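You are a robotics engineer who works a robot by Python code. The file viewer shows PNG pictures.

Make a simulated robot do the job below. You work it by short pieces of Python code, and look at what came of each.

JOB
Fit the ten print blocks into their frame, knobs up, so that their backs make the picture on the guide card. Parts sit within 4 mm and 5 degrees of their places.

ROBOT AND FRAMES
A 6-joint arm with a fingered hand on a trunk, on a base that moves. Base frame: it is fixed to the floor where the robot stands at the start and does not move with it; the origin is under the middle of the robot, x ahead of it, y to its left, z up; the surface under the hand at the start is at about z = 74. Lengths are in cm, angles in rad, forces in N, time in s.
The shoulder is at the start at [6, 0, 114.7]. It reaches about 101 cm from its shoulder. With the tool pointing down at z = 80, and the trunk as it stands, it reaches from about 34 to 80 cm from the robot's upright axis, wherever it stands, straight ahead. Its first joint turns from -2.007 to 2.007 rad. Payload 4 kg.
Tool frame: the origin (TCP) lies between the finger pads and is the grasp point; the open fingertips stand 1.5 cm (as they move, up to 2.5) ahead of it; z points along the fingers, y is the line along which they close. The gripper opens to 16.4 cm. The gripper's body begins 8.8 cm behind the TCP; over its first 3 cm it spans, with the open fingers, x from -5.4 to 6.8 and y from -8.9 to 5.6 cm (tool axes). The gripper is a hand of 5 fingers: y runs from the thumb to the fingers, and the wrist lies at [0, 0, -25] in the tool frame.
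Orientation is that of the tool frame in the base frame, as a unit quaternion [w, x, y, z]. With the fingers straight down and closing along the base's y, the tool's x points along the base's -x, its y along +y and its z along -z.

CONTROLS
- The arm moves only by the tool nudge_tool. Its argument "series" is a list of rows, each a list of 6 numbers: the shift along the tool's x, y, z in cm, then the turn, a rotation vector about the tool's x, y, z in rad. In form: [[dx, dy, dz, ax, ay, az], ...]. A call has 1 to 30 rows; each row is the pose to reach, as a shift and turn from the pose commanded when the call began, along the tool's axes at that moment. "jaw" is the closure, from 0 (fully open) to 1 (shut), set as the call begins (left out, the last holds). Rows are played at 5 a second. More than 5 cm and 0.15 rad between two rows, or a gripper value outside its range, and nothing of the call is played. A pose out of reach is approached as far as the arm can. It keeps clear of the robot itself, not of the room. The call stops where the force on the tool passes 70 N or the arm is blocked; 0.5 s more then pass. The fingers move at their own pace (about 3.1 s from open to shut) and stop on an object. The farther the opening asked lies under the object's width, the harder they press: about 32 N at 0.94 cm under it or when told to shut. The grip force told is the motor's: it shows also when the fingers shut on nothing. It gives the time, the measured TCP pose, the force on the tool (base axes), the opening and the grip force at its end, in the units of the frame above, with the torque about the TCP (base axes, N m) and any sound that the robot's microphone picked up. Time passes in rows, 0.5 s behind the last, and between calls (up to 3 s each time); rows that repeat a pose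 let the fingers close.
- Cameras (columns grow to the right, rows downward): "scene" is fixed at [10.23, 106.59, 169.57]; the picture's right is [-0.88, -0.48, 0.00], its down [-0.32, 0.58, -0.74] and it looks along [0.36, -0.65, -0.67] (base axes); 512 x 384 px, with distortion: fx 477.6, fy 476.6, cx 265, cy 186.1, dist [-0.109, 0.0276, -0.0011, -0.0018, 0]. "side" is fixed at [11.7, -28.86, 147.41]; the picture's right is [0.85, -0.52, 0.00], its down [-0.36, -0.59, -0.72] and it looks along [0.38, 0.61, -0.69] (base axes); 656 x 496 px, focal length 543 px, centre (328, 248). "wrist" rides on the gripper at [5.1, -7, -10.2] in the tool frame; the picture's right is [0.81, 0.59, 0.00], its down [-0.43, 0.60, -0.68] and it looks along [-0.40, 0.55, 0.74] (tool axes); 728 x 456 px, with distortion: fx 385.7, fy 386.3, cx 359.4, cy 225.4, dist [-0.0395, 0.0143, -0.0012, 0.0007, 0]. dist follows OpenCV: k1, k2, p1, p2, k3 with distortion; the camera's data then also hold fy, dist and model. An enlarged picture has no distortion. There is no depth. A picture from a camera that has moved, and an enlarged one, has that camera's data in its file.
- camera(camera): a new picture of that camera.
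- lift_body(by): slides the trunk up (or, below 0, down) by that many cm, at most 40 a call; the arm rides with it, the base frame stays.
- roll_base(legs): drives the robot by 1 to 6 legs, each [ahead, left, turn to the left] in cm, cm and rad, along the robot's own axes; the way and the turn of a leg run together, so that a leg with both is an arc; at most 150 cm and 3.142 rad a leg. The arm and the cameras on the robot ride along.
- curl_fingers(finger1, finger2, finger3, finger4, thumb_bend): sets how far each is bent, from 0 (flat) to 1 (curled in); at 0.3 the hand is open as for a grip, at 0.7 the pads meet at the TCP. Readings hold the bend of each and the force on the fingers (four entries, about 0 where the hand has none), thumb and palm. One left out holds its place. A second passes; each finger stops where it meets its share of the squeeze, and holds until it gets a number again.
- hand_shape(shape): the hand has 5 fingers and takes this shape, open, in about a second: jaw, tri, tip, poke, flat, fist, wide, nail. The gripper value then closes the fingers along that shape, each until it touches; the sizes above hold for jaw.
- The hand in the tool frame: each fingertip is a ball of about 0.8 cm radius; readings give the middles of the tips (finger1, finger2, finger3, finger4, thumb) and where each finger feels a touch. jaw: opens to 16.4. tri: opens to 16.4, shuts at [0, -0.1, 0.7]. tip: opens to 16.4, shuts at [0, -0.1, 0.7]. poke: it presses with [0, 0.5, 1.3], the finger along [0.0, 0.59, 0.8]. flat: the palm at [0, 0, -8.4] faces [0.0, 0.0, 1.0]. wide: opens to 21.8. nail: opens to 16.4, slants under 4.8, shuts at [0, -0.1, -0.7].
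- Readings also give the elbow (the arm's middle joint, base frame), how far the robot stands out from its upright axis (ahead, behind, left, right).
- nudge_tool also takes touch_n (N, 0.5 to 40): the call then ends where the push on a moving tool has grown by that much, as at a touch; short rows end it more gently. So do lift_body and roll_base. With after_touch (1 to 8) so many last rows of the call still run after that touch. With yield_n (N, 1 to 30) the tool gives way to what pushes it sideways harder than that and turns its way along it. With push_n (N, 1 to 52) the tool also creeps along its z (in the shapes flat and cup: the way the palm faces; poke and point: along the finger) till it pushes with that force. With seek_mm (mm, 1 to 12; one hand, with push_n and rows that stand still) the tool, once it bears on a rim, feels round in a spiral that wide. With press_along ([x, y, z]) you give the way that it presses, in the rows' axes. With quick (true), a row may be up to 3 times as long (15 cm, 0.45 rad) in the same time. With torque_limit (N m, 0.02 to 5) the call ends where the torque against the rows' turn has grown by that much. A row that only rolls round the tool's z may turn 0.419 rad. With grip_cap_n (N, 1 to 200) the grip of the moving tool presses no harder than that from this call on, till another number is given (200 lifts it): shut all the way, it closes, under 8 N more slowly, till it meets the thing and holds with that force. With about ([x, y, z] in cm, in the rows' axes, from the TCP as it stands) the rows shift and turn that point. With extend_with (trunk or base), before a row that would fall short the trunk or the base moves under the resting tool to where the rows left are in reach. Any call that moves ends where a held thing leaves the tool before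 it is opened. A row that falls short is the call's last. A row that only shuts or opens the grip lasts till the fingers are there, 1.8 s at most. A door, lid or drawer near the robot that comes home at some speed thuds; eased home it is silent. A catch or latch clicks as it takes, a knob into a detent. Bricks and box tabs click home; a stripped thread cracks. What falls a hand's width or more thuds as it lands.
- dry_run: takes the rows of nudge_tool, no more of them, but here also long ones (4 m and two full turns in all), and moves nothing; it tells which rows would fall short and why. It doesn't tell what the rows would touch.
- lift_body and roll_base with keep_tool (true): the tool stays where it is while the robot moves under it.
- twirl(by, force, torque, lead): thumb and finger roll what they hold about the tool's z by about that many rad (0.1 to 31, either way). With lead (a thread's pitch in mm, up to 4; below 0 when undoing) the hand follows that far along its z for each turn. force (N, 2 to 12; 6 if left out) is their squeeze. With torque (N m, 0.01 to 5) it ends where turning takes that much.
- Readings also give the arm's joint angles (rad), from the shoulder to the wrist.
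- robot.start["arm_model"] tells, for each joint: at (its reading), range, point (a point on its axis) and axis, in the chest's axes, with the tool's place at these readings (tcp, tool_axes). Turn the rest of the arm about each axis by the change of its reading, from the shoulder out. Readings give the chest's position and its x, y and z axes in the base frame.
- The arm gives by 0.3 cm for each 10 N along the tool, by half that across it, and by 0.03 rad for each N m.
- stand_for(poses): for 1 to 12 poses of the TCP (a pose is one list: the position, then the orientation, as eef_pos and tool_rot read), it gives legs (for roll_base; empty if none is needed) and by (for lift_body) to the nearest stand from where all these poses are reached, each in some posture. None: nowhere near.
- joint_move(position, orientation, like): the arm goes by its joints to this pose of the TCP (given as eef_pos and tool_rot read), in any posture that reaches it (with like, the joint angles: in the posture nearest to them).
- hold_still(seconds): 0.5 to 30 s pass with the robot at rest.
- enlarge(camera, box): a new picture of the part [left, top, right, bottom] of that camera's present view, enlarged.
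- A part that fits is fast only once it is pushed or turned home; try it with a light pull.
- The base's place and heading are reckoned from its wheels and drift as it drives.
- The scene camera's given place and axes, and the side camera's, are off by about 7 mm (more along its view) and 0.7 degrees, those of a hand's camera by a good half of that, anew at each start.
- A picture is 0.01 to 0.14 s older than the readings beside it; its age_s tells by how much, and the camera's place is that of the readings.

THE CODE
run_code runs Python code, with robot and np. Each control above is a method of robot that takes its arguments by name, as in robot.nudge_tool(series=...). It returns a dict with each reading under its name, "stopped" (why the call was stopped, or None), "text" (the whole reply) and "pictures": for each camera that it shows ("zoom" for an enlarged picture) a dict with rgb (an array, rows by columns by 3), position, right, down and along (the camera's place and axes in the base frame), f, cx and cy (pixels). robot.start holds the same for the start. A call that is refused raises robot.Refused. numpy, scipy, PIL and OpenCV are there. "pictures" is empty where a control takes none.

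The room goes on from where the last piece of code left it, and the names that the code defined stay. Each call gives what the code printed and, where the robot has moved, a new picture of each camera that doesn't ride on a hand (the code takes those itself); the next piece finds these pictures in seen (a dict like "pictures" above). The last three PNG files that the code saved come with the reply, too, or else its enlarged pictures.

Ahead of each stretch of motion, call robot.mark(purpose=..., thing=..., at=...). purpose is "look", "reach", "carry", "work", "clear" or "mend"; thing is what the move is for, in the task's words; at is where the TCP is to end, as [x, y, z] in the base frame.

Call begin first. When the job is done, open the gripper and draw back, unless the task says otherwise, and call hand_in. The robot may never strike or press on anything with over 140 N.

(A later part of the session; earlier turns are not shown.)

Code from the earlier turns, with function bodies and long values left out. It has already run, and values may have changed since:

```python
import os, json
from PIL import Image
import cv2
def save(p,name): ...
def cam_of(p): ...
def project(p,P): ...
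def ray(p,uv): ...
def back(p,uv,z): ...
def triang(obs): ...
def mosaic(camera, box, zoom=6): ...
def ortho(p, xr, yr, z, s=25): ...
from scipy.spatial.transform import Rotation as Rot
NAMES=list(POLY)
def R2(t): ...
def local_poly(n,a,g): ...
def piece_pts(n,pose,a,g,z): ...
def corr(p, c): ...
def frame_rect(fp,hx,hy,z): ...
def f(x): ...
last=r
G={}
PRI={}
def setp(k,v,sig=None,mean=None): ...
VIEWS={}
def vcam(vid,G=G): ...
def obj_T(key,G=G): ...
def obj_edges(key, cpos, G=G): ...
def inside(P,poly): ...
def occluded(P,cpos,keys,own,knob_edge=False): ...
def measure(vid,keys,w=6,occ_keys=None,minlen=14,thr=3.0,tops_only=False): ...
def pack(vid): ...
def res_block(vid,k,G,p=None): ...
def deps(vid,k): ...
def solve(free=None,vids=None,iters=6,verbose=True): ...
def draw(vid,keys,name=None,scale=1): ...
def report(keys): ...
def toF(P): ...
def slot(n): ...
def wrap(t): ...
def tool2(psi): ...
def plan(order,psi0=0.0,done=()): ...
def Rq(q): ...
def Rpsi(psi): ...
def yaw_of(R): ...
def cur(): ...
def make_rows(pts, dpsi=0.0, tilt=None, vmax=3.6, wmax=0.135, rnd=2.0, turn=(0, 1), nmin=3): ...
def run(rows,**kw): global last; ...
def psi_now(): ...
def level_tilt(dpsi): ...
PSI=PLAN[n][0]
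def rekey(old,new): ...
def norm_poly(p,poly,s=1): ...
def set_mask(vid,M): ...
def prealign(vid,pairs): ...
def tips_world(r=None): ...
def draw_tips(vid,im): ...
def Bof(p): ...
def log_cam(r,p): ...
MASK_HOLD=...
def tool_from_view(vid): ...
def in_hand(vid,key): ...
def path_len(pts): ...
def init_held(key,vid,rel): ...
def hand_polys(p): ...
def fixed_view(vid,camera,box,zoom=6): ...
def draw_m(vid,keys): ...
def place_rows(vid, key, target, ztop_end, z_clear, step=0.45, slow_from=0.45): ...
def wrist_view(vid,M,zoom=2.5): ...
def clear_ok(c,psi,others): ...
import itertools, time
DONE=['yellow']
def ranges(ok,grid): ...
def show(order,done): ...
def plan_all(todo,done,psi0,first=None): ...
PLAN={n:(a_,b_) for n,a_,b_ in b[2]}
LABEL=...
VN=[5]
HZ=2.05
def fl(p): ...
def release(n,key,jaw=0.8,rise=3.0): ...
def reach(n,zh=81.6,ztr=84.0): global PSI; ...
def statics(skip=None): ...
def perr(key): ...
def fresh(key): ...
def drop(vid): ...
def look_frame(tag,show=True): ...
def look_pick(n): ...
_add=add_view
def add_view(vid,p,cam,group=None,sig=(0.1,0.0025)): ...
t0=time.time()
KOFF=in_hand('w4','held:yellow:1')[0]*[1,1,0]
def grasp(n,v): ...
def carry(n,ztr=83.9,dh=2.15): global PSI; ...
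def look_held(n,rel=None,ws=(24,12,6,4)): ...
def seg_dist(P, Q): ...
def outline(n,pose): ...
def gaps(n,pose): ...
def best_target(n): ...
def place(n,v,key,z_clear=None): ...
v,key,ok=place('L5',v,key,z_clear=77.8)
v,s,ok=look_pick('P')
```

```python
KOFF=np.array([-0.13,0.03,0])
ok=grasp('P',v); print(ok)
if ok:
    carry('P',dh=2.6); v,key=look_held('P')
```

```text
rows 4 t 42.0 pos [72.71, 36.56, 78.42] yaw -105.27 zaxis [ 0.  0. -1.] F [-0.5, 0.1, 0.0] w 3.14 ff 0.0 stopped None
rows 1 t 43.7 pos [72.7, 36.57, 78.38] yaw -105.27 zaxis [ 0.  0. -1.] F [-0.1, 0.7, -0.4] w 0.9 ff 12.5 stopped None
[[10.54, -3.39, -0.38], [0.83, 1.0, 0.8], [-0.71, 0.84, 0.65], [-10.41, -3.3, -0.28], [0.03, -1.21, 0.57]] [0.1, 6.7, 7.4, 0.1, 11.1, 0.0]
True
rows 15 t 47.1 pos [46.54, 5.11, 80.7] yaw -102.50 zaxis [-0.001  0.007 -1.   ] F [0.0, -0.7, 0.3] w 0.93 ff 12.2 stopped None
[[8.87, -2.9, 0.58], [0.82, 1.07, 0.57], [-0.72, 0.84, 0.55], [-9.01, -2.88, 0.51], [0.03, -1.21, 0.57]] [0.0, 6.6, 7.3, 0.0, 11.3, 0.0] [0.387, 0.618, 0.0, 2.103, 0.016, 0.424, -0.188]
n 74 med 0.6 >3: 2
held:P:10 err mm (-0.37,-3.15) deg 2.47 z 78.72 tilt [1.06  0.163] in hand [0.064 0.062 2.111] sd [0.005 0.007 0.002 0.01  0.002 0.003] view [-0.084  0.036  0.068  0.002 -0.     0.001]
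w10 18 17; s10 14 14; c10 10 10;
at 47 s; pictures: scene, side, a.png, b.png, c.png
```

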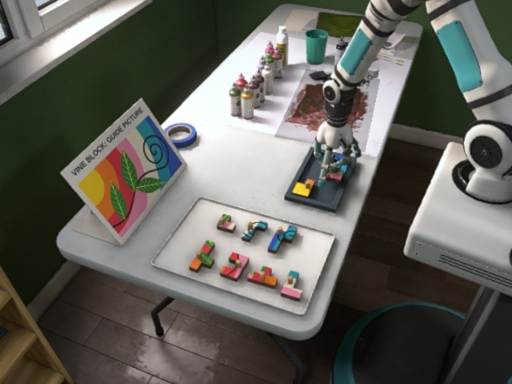

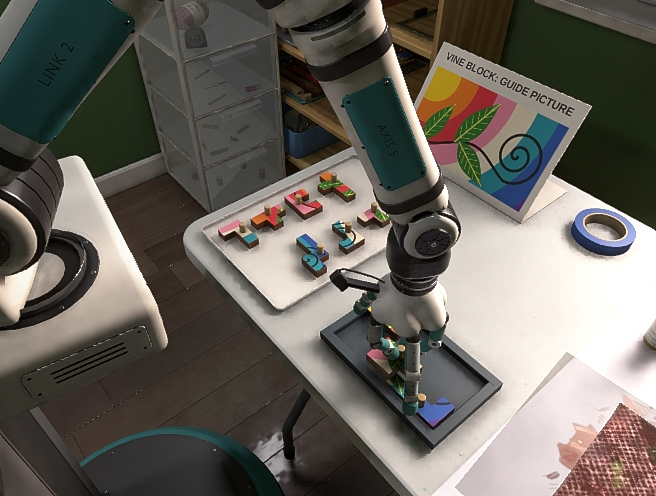

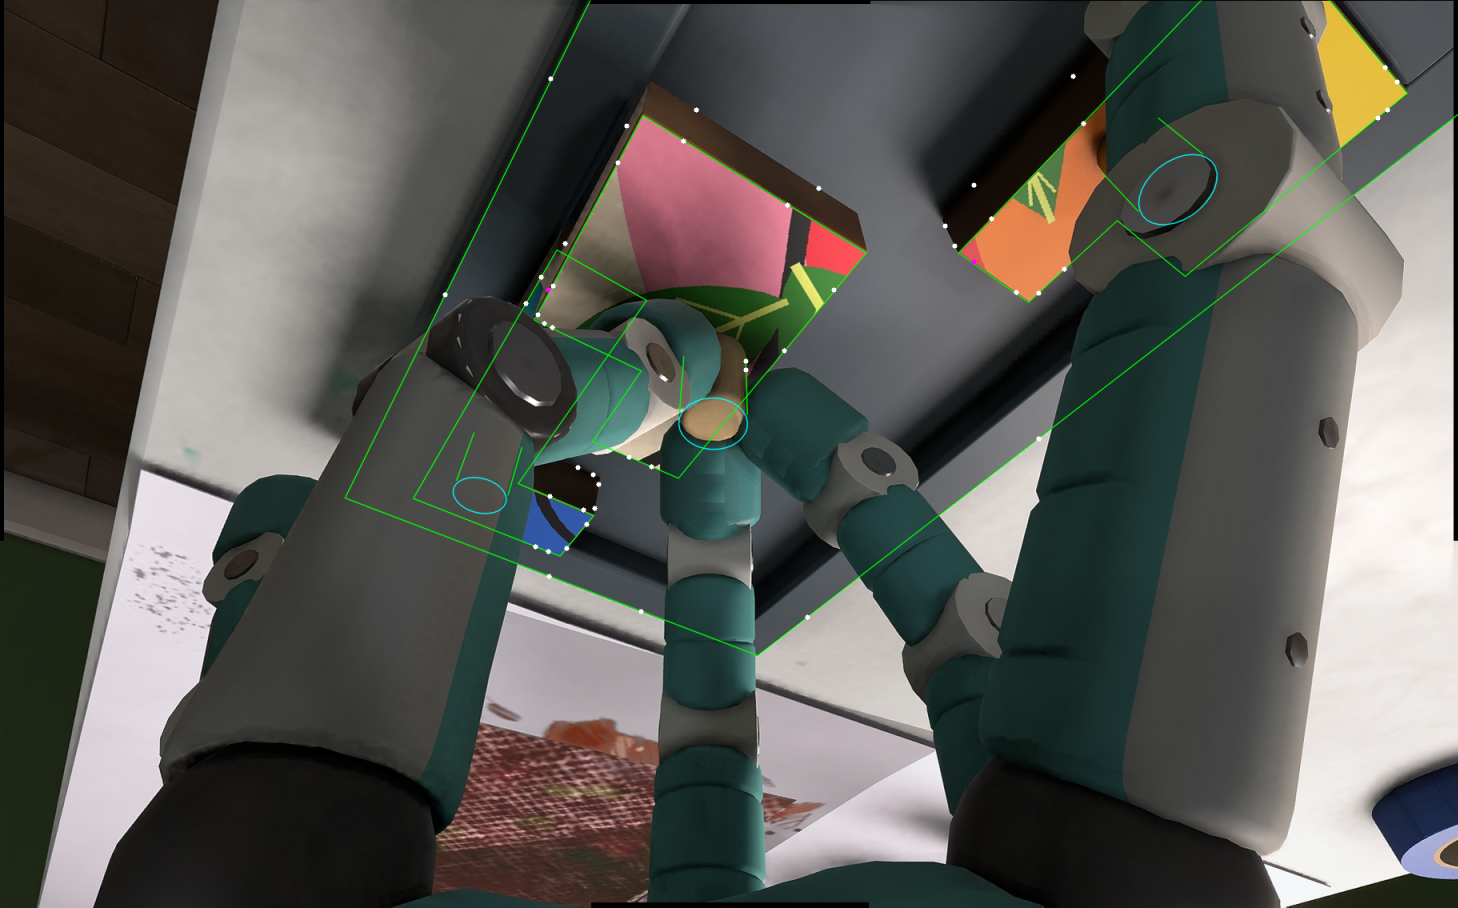

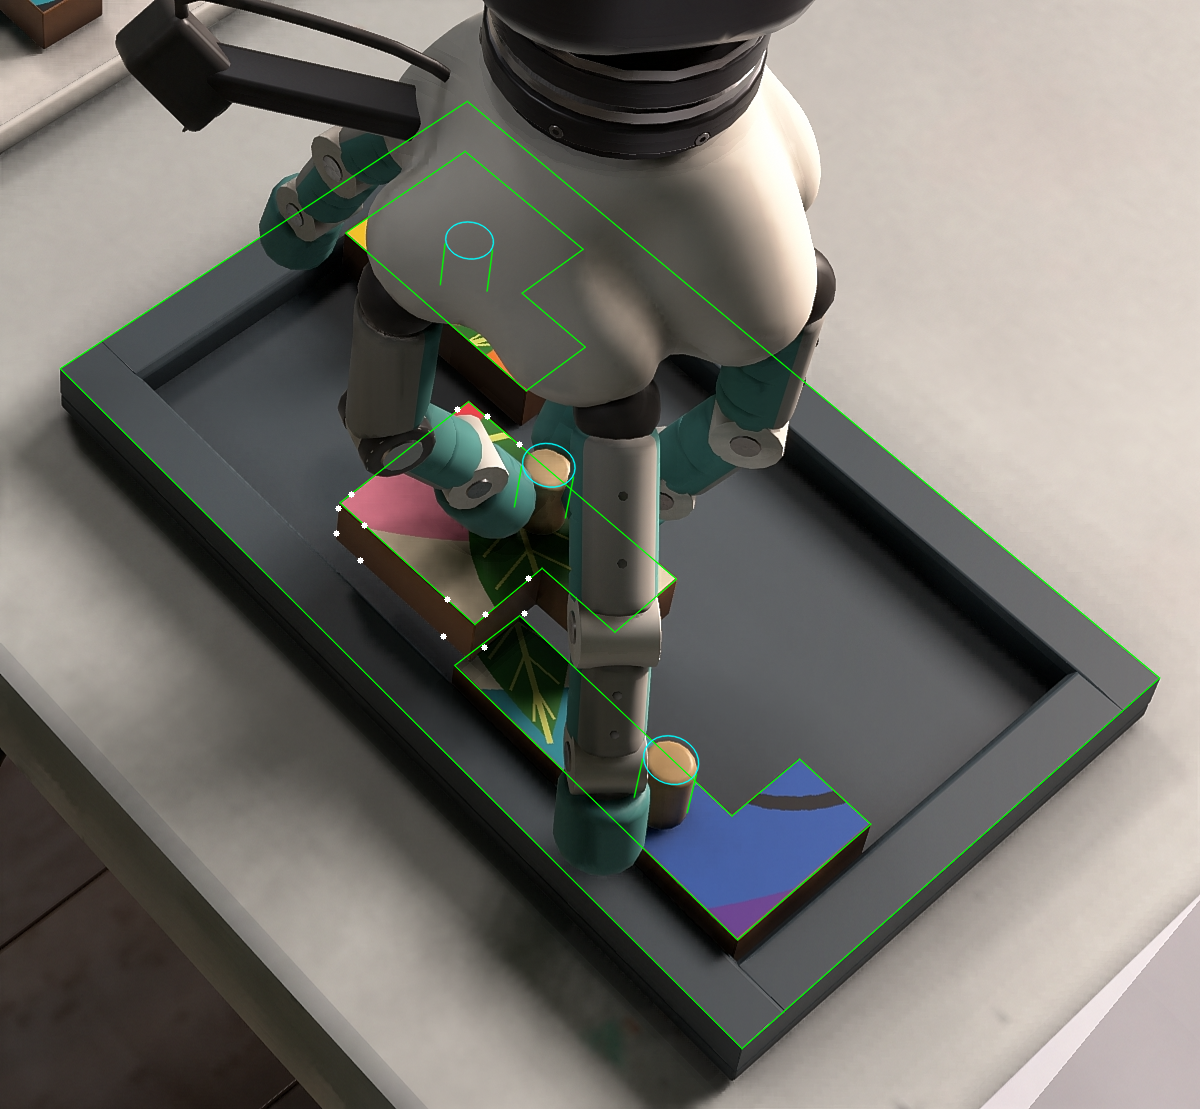

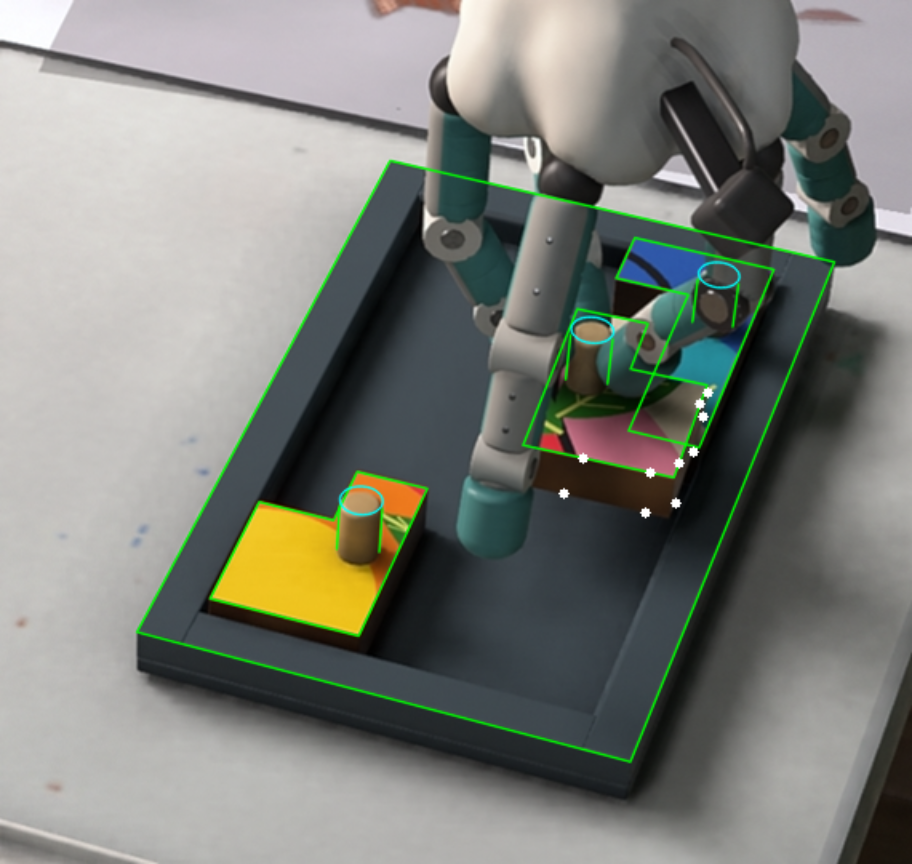

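```python
def finger_clear(n,v,key):
    t,R=tool_from_view(v); Ro,to=obj_T(key); Rw=Rot.from_rotvec([0,0,G['frame'][2]]).as_matrix()@Ro.T
    T=np.r_[slot(n),G['zp'][0]]+(t+np.array(last['fingertips'])@R.T-to)@Rw.T
    K=np.array([G['put:'+m][:2] for m in DONE]); D=np.linalg.norm(T[:,None,:2]-K[None],axis=2).min(1)
    print('tips to nearest knob',D,'tip bottoms over block tops',T[:,2]-0.8-G['zp'][0]); return D.min()>1.8 and (T[:,2]-0.8-G['zp'][0]).min()>0.1
if finger_clear('P',v,key):
    v,key,ok=place('P',v,key); print(ok)
```

```text
tips to nearest knob [4.658 7.745 6.778 3.731 7.718] tip bottoms over block tops [0.622 0.736 0.773 0.892 0.737]
target shift [-0.091  0.23  -0.207] gaps {'wall': 1.61, 'L5': 1.08}
rows 10 t 49.8 pos [46.59, 5.7, 78.58] yaw -105.27 zaxis [ 0.007 -0.01  -1.   ] F [-0.8, -0.3, 1.2] w 0.94 ff 11.6 stopped stopped in row 10: the force on the tool changed by as much as was asked; the commanded pose now lies on the row's line, as far along as the tool got
n 74 med 0.54 >3: 2
held:P:11 err mm (1.69,1.89) deg -0.42 z 76.48 tilt [0.167 0.732] in hand [0.074 0.039 2.047] sd [0.005 0.005 0.002 0.009 0.002 0.003] view [ 0.004 -0.127 -0.123 -0.001 -0.001  0.003]
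w11 16 16; s11 16 16; c11 10 10; 
gaps {'wall': 3.32, 'Y': -0.55, 'U': -0.74, 'L3': -0.36, 'spiral': 3.2, 'L5': 2.79}
False
at 50 s; pictures: scene, side, a.png, b.png, c.png
```

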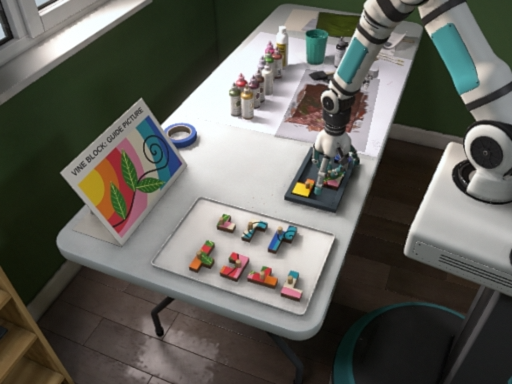

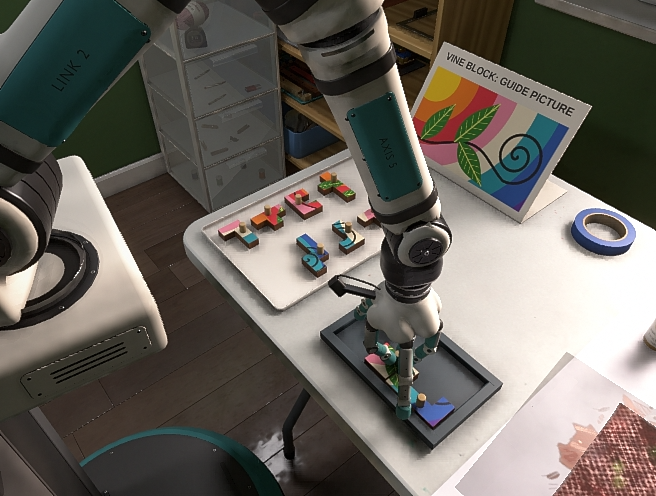

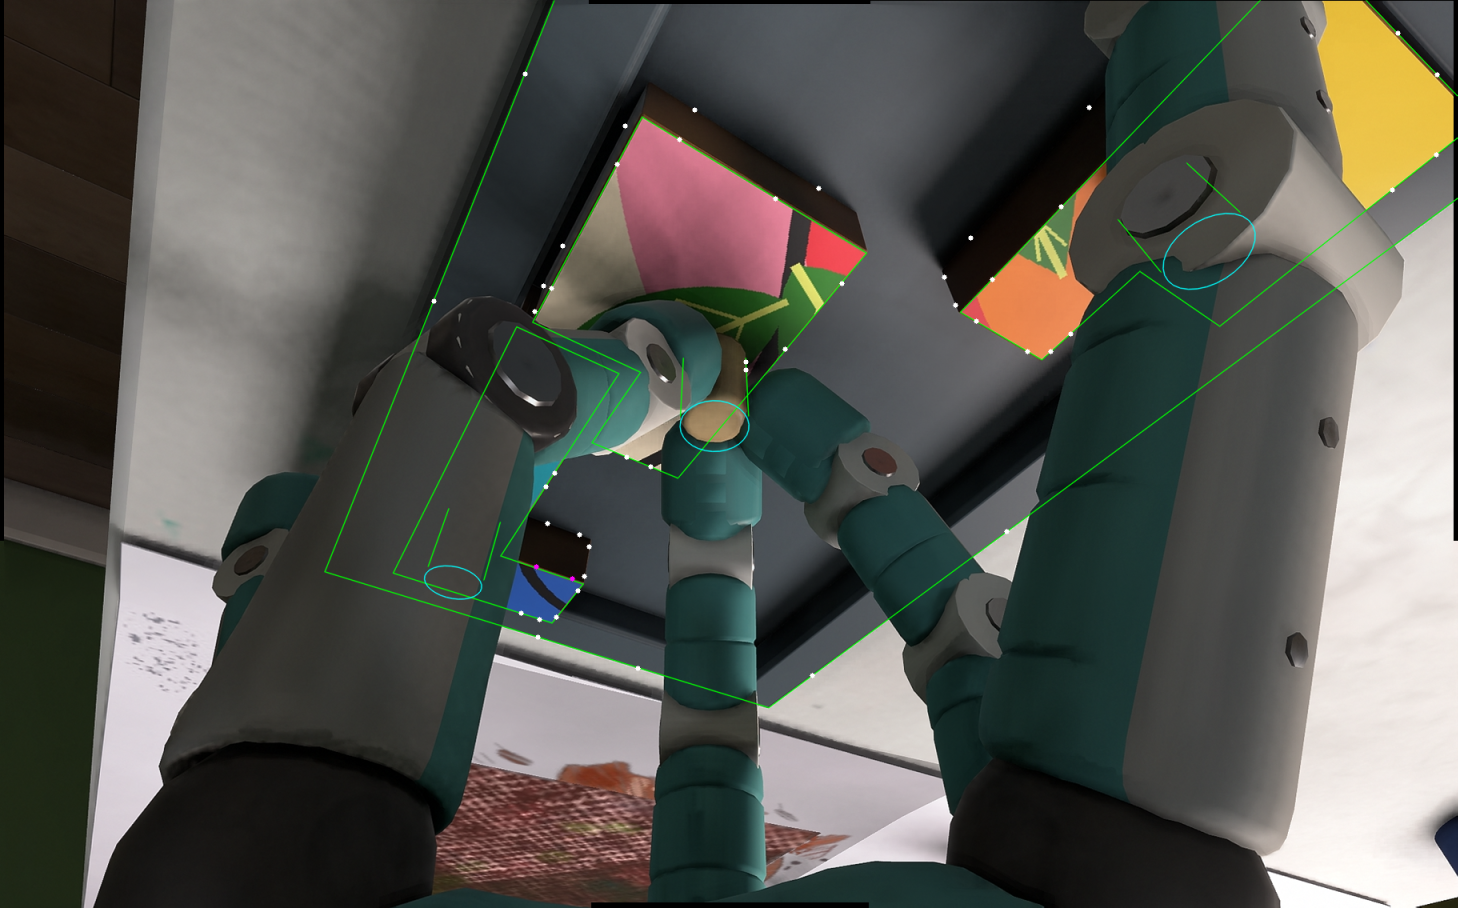

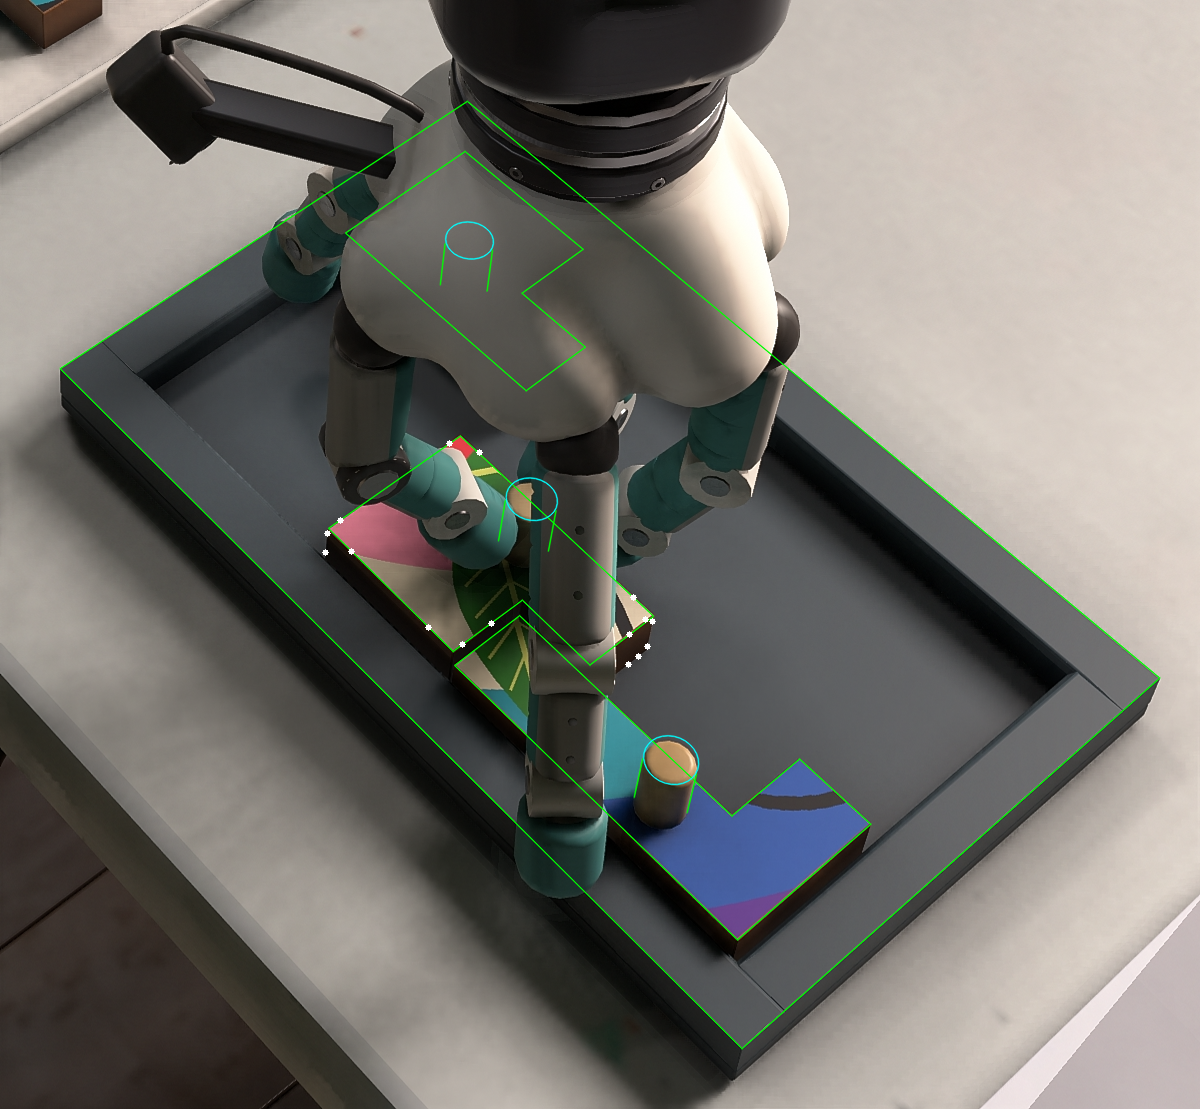

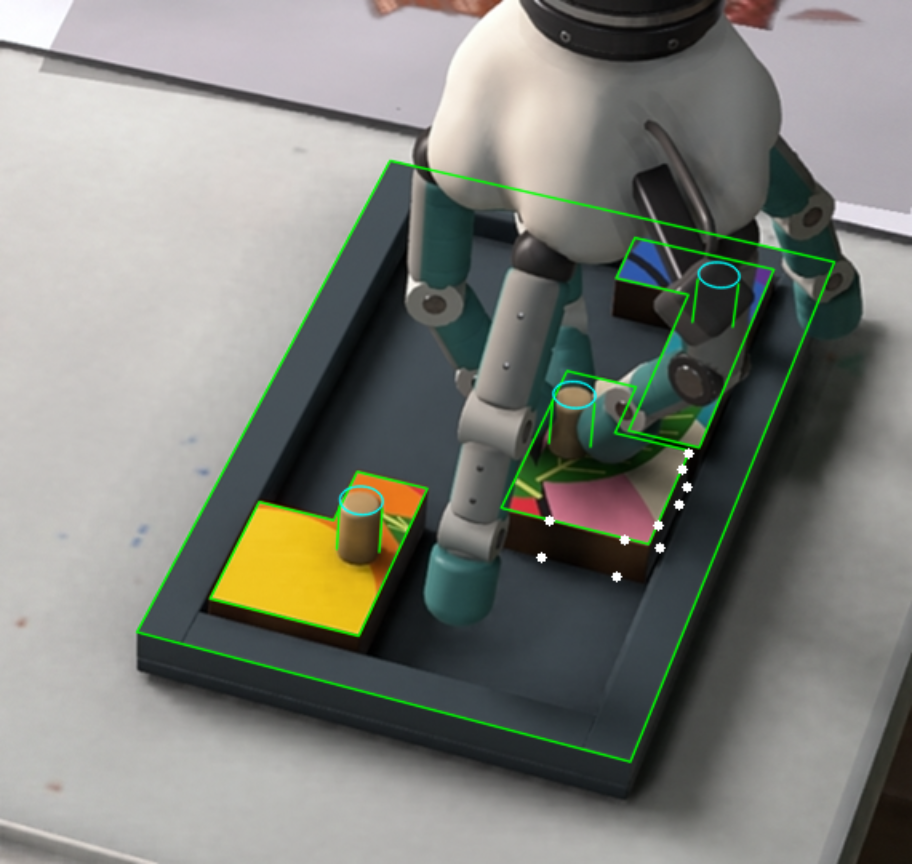

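```python
def trim(n,v,key,tg,dz=0.0,level=False,gain=1.0):
    t,R=tool_from_view(v); Ro,to=obj_T(key)
    rv=Rot.from_matrix(Rot.from_rotvec([0,0,tg[2]]).as_matrix()@Ro.T).as_rotvec()
    if not level: rv[:2]=0
    d=np.r_[(tg[:2]-to[:2])*gain,dz]; rows=[]
    for u in (0.5,1.0):
        rows.append(fl(np.r_[R.T@(to+d*u+Rot.from_rotvec(rv*u).as_matrix()@(t-to)-t),R.T@(rv*u)]))
    print('trim by',d,np.degrees(rv))
    rel=in_hand(v,key); run(rows); print(last['joint angles'])
    return look_held(n,rel,ws=(12,6,4))
print(last['joint angles'])
tg=best_target('P'); robot.mark(purpose='carry',thing=LABEL['P'],at=fl([tg[0],tg[1],G['zp'][0]+HZ]))
v,key=trim('P',v,key,tg,dz=0.02)
print({m:round(float(x.min())*10,2) for m,x in gaps('P',G[key][:3]).items() if x.min()<0.4})
for f_ in ('a.png','c.png'): os.remove(f_)
```

```text
[0.367, 0.672, 0.0, 2.098, -0.019, 0.361, -0.086]
target shift [-0.091  0.23  -0.207] gaps {'wall': 1.61, 'L5': 1.08}
trim by [-0.153 -0.186  0.02 ] [0.    0.    0.217]
rows 2 t 51.4 pos [46.51, 5.47, 78.57] yaw -104.95 zaxis [ 0.006 -0.011 -1.   ] F [-0.8, -0.1, 0.8] w 0.94 ff 12.4 stopped None
[0.37, 0.67, 0.0, 2.1, -0.021, 0.361, -0.096]
n 74 med 0.66 >3: 1
held:P:12 err mm (0.10,0.13) deg 0.68 z 76.47 tilt [0.177 0.598] in hand [0.067 0.044 2.047] sd [0.005 0.005 0.002 0.009 0.002 0.003] view [-0.236  0.051 -0.035  0.001  0.001  0.003]
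w12 18 18; s12 16 16; c12 8 8; 
{'wall': 1.4, 'Y': 1.45, 'U': 1.14, 'L3': 0.88, 'spiral': 1.4, 'L5': 0.55}
at 51 s; pictures: scene, side, b.png
```

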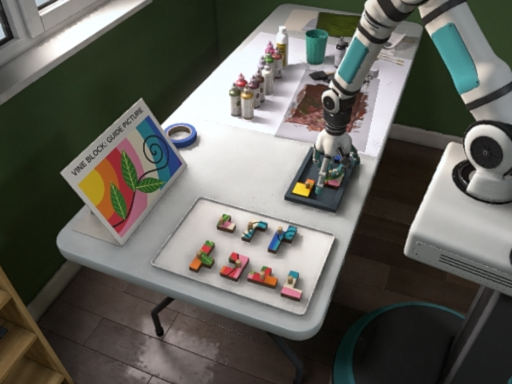

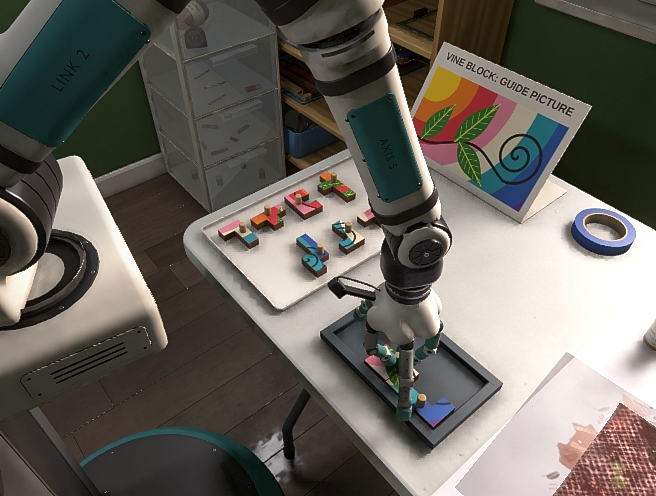

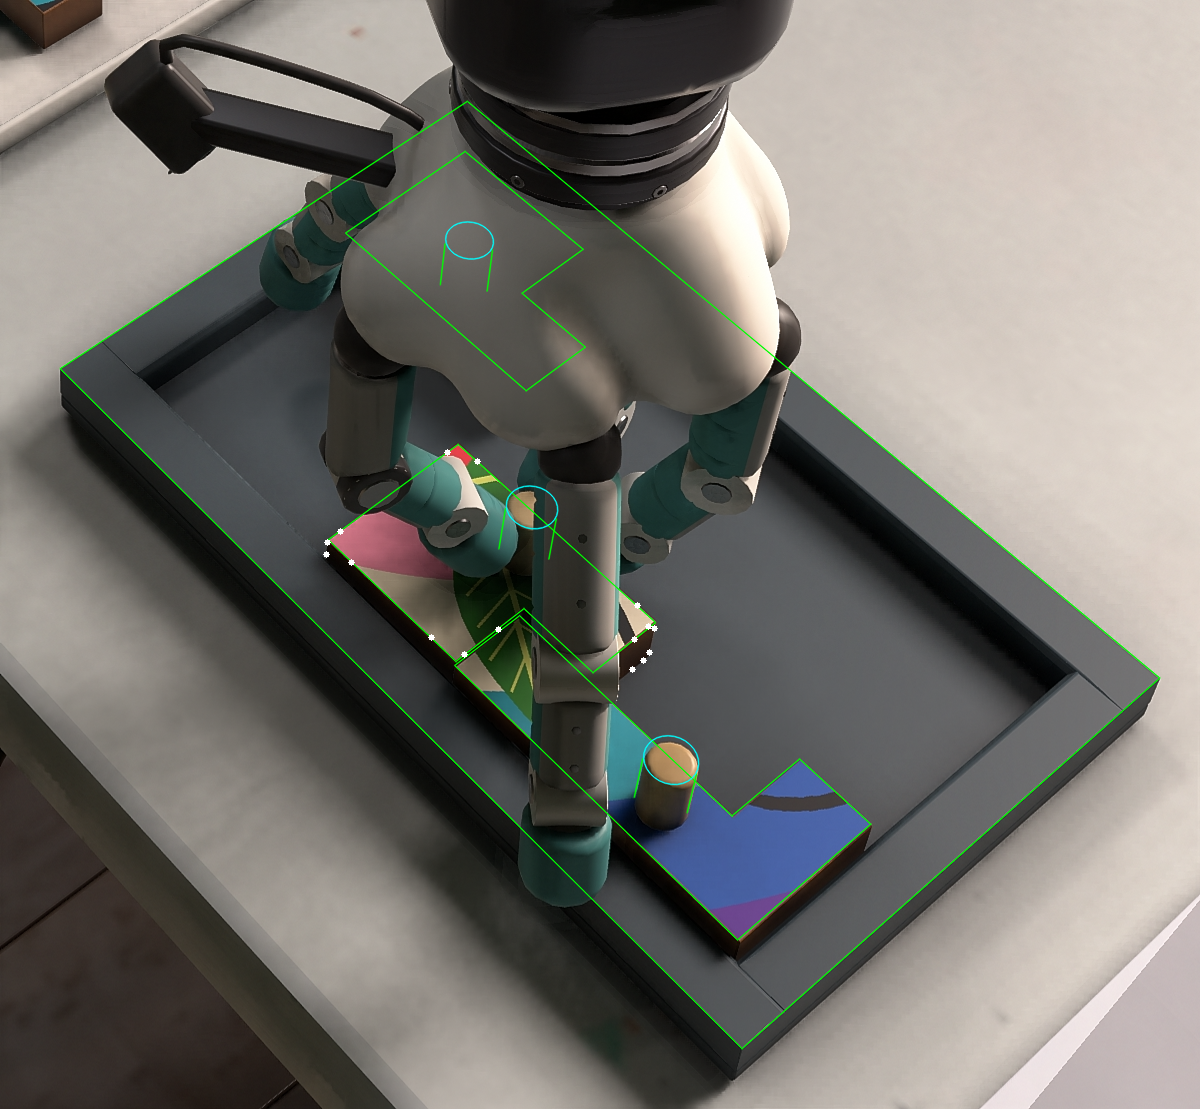

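```python
release('P',key)
reach('L3',zh=81.6)
Image.fromarray(look_frame('3')).resize((900,787)).save('a.png')
v,s,ok=look_pick('L3'); print(ok); draw(v,statics(),'b.png',scale=0.5)
if ok:
    ok=grasp('L3',v); print(ok)
if ok:
    carry('L3',dh=2.55); v,key=look_held('L3'); finger_clear('L3',v,key)
```

```text
rows 5 t 53.9 pos [46.49, 5.58, 81.68] yaw -104.70 zaxis [ 0.006 -0.011 -1.   ] F [-0.6, -0.4, 0.4] w 3.32 ff 0.0 stopped None
rows 12 t 57.3 pos [64.95, 36.84, 81.46] yaw -89.68 zaxis [-0.001 -0.001 -1.   ] F [0.5, -0.2, -0.2] w 3.32 ff 0.1 stopped None
n 110 med 0.44 >3: 0
frame shift [ 0. -0.  0.] zp [76.484]
put:yellow err mm (-0.07,0.02) deg 0.63
put:L5 err mm (-0.56,0.12) deg 0.29
put:P err mm (0.06,0.39) deg 0.77
n 70 med 0.58 >3: 5
tray:L3 moved [ 0.017  0.002 -0.003] obs 48 good 47 view [-0.13  -0.046 -0.12  -0.002 -0.003 -0.001] tool [64.884 36.78  81.308]
True
rows 4 t 58.6 pos [64.45, 37.15, 78.19] yaw -89.19 zaxis [-0.001 -0.001 -1.   ] F [0.1, 0.2, 0.3] w 3.32 ff 0.1 stopped None
rows 1 t 60.1 pos [64.37, 37.19, 78.27] yaw -89.19 zaxis [-0.004 -0.004 -1.   ] F [-0.7, 0.3, 0.1] w 0.86 ff 11.9 stopped None
[[10.97, -3.54, -0.85], [0.7, 0.9, 0.69], [-0.84, 1.07, 0.69], [-10.63, -3.55, -0.59], [-0.04, -1.1, 0.64]] [0.0, 5.6, 6.0, 0.0, 9.2, 0.0]
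True
rows 15 t 64.1 pos [49.06, 5.55, 80.84] yaw -0.92 zaxis [-0.002  0.002 -1.   ] F [-0.2, 0.3, 0.6] w 0.87 ff 12.1 stopped None
[[9.95, -3.17, 0.19], [0.7, 0.9, 0.69], [-0.79, 1.02, 0.67], [-9.05, -2.87, 0.52], [-0.04, -1.1, 0.64]] [0.0, 6.5, 7.4, 0.0, 10.9, 0.0] [0.354, 0.648, 0.0, 2.039, 0.007, 0.457, -1.918]
n 126 med 0.59 >3: 9
held:L3:14 err mm (0.29,-1.36) deg 1.18 z 78.78 tilt [-0.717  0.621] in hand [-0.084  0.075  2.019] sd [0.007 0.006 0.002 0.014 0.004 0.004] view [ 0.062 -0.003 -0.082 -0.001 -0.    -0.001]
w14 20 18; s14 8 8; c14 10 10; 
tips to nearest knob [ 7.964  1.955  3.318 11.611  2.452] tip bottoms over block tops [0.868 0.534 0.572 0.749 0.559]
at 64 s; pictures: scene, side, a.png, b.png, c.png
```

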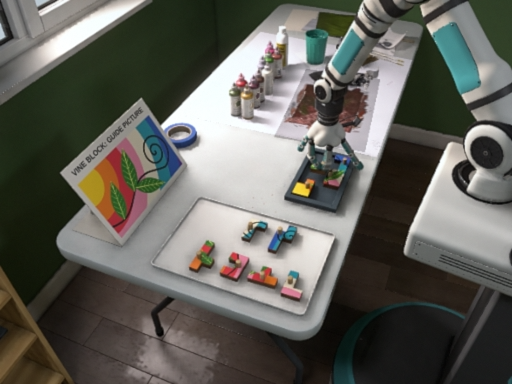

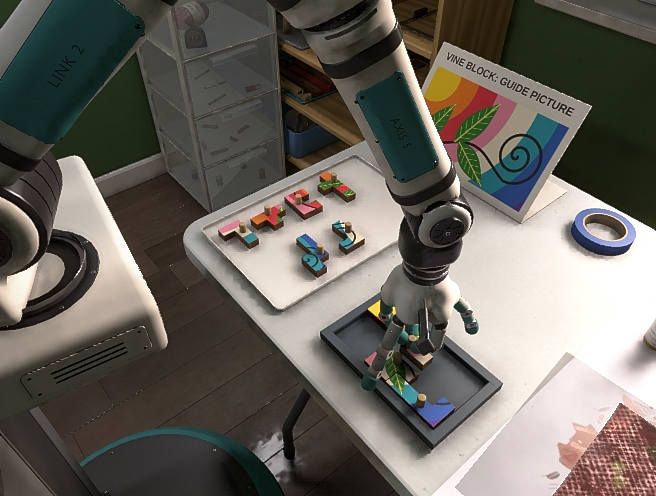

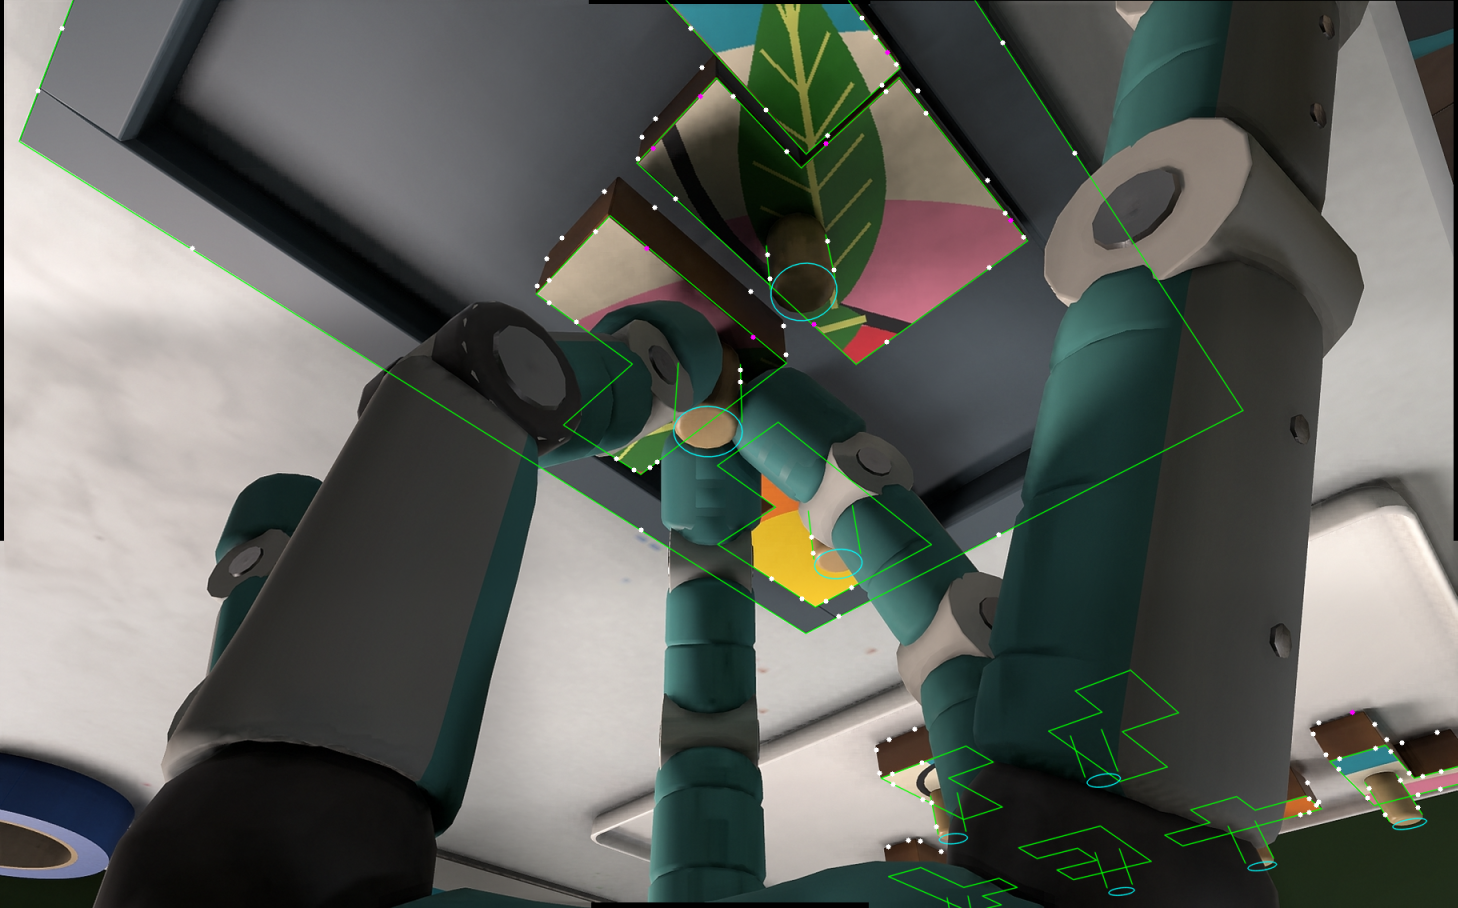

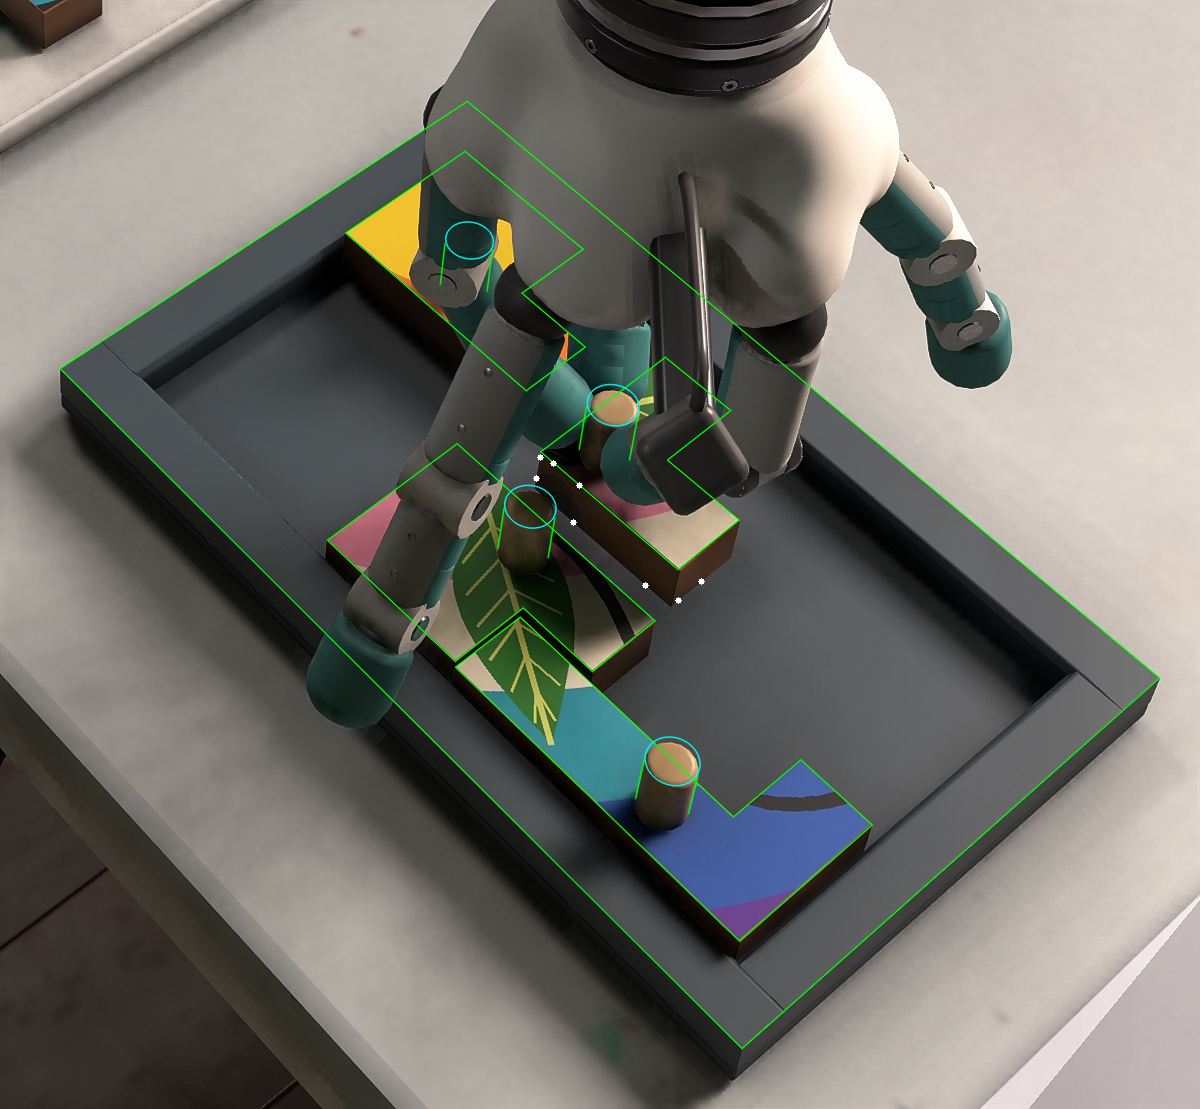

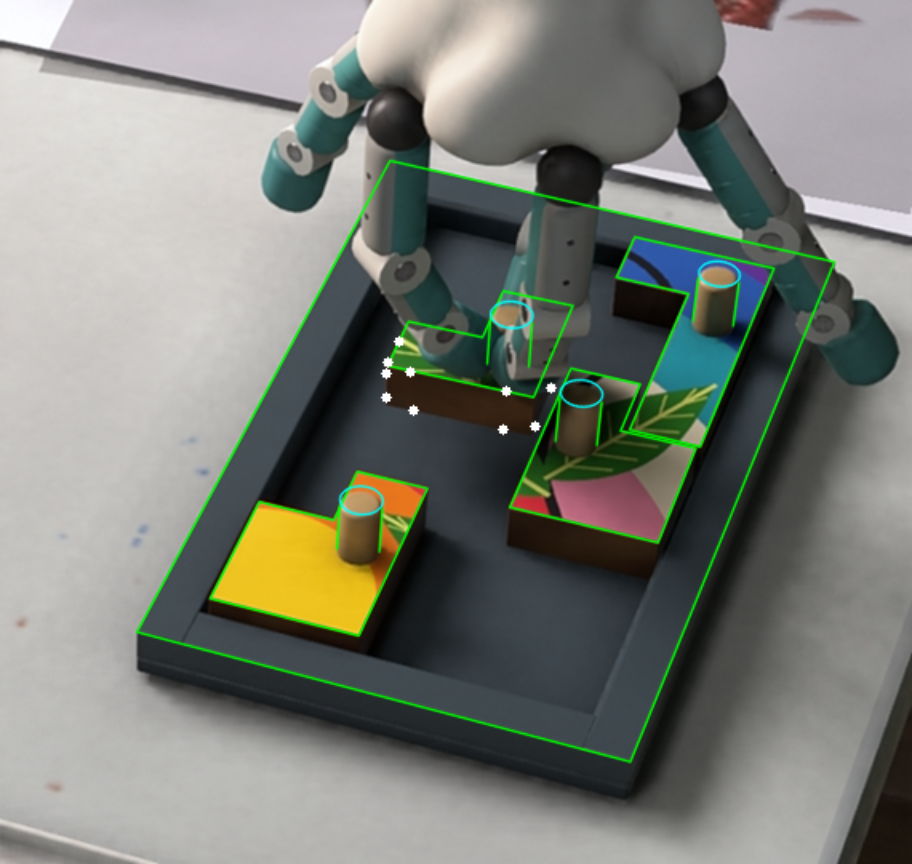

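```python
def place(n,v,key,z_clear=None,dz=-0.02):
    tg=best_target(n); zp=G['zp'][0]
    rows=place_rows(v,key,tg,zp+dz,z_clear or zp+1.8,slow_from=0.3)
    robot.mark(purpose='carry',thing=LABEL[n],at=fl([tg[0],tg[1],zp+HZ]))
    rel=in_hand(v,key); r=run(rows,touch_n=3); print(r['joint angles'])
    v2,key2=look_held(n,rel,ws=(12,6,4))
    g_=gaps(n,G[key2][:3]); print('gaps',{m:round(float(x.min())*10,2) for m,x in g_.items() if x.min()<0.4})
    ok=G[key2][3]<zp+0.15 and np.linalg.norm(G[key2][4:])<0.035 and np.linalg.norm(G[key2][:2]-tg[:2])<0.08 and abs(wrap(G[key2][2]-tg[2]))<0.02
    return v2,key2,ok
v,key,ok=place('L3',v,key); print(ok)
os.remove('c.png')
```

```text
target shift [ 0.086 -0.119  0.245] gaps {'P': 1.08}
rows 9 t 66.1 pos [48.97, 5.72, 78.52] yaw -1.95 zaxis [ 0.016  0.014 -1.   ] F [-0.2, -0.1, 0.6] w 0.86 ff 11.6 stopped None
[0.363, 0.698, 0.0, 2.037, 0.051, 0.394, -1.953]
n 108 med 0.57 >3: 9
held:L3:15 err mm (0.39,-0.43) deg 0.84 z 76.48 tilt [-0.507 -0.504] in hand [-0.102  0.079  2.047] sd [0.009 0.007 0.003 0.017 0.004 0.004] view [ 0.02  -0.063 -0.006 -0.    -0.002 -0.   ]
w15 16 16; c15 8 8; 
gaps {'T': 0.85, 'Y': 1.67, 'P': 1.7, 'pink': 0.5, 'spiral': 0.81}
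True
at 66 s; pictures: scene, side, a.png, b.png
```

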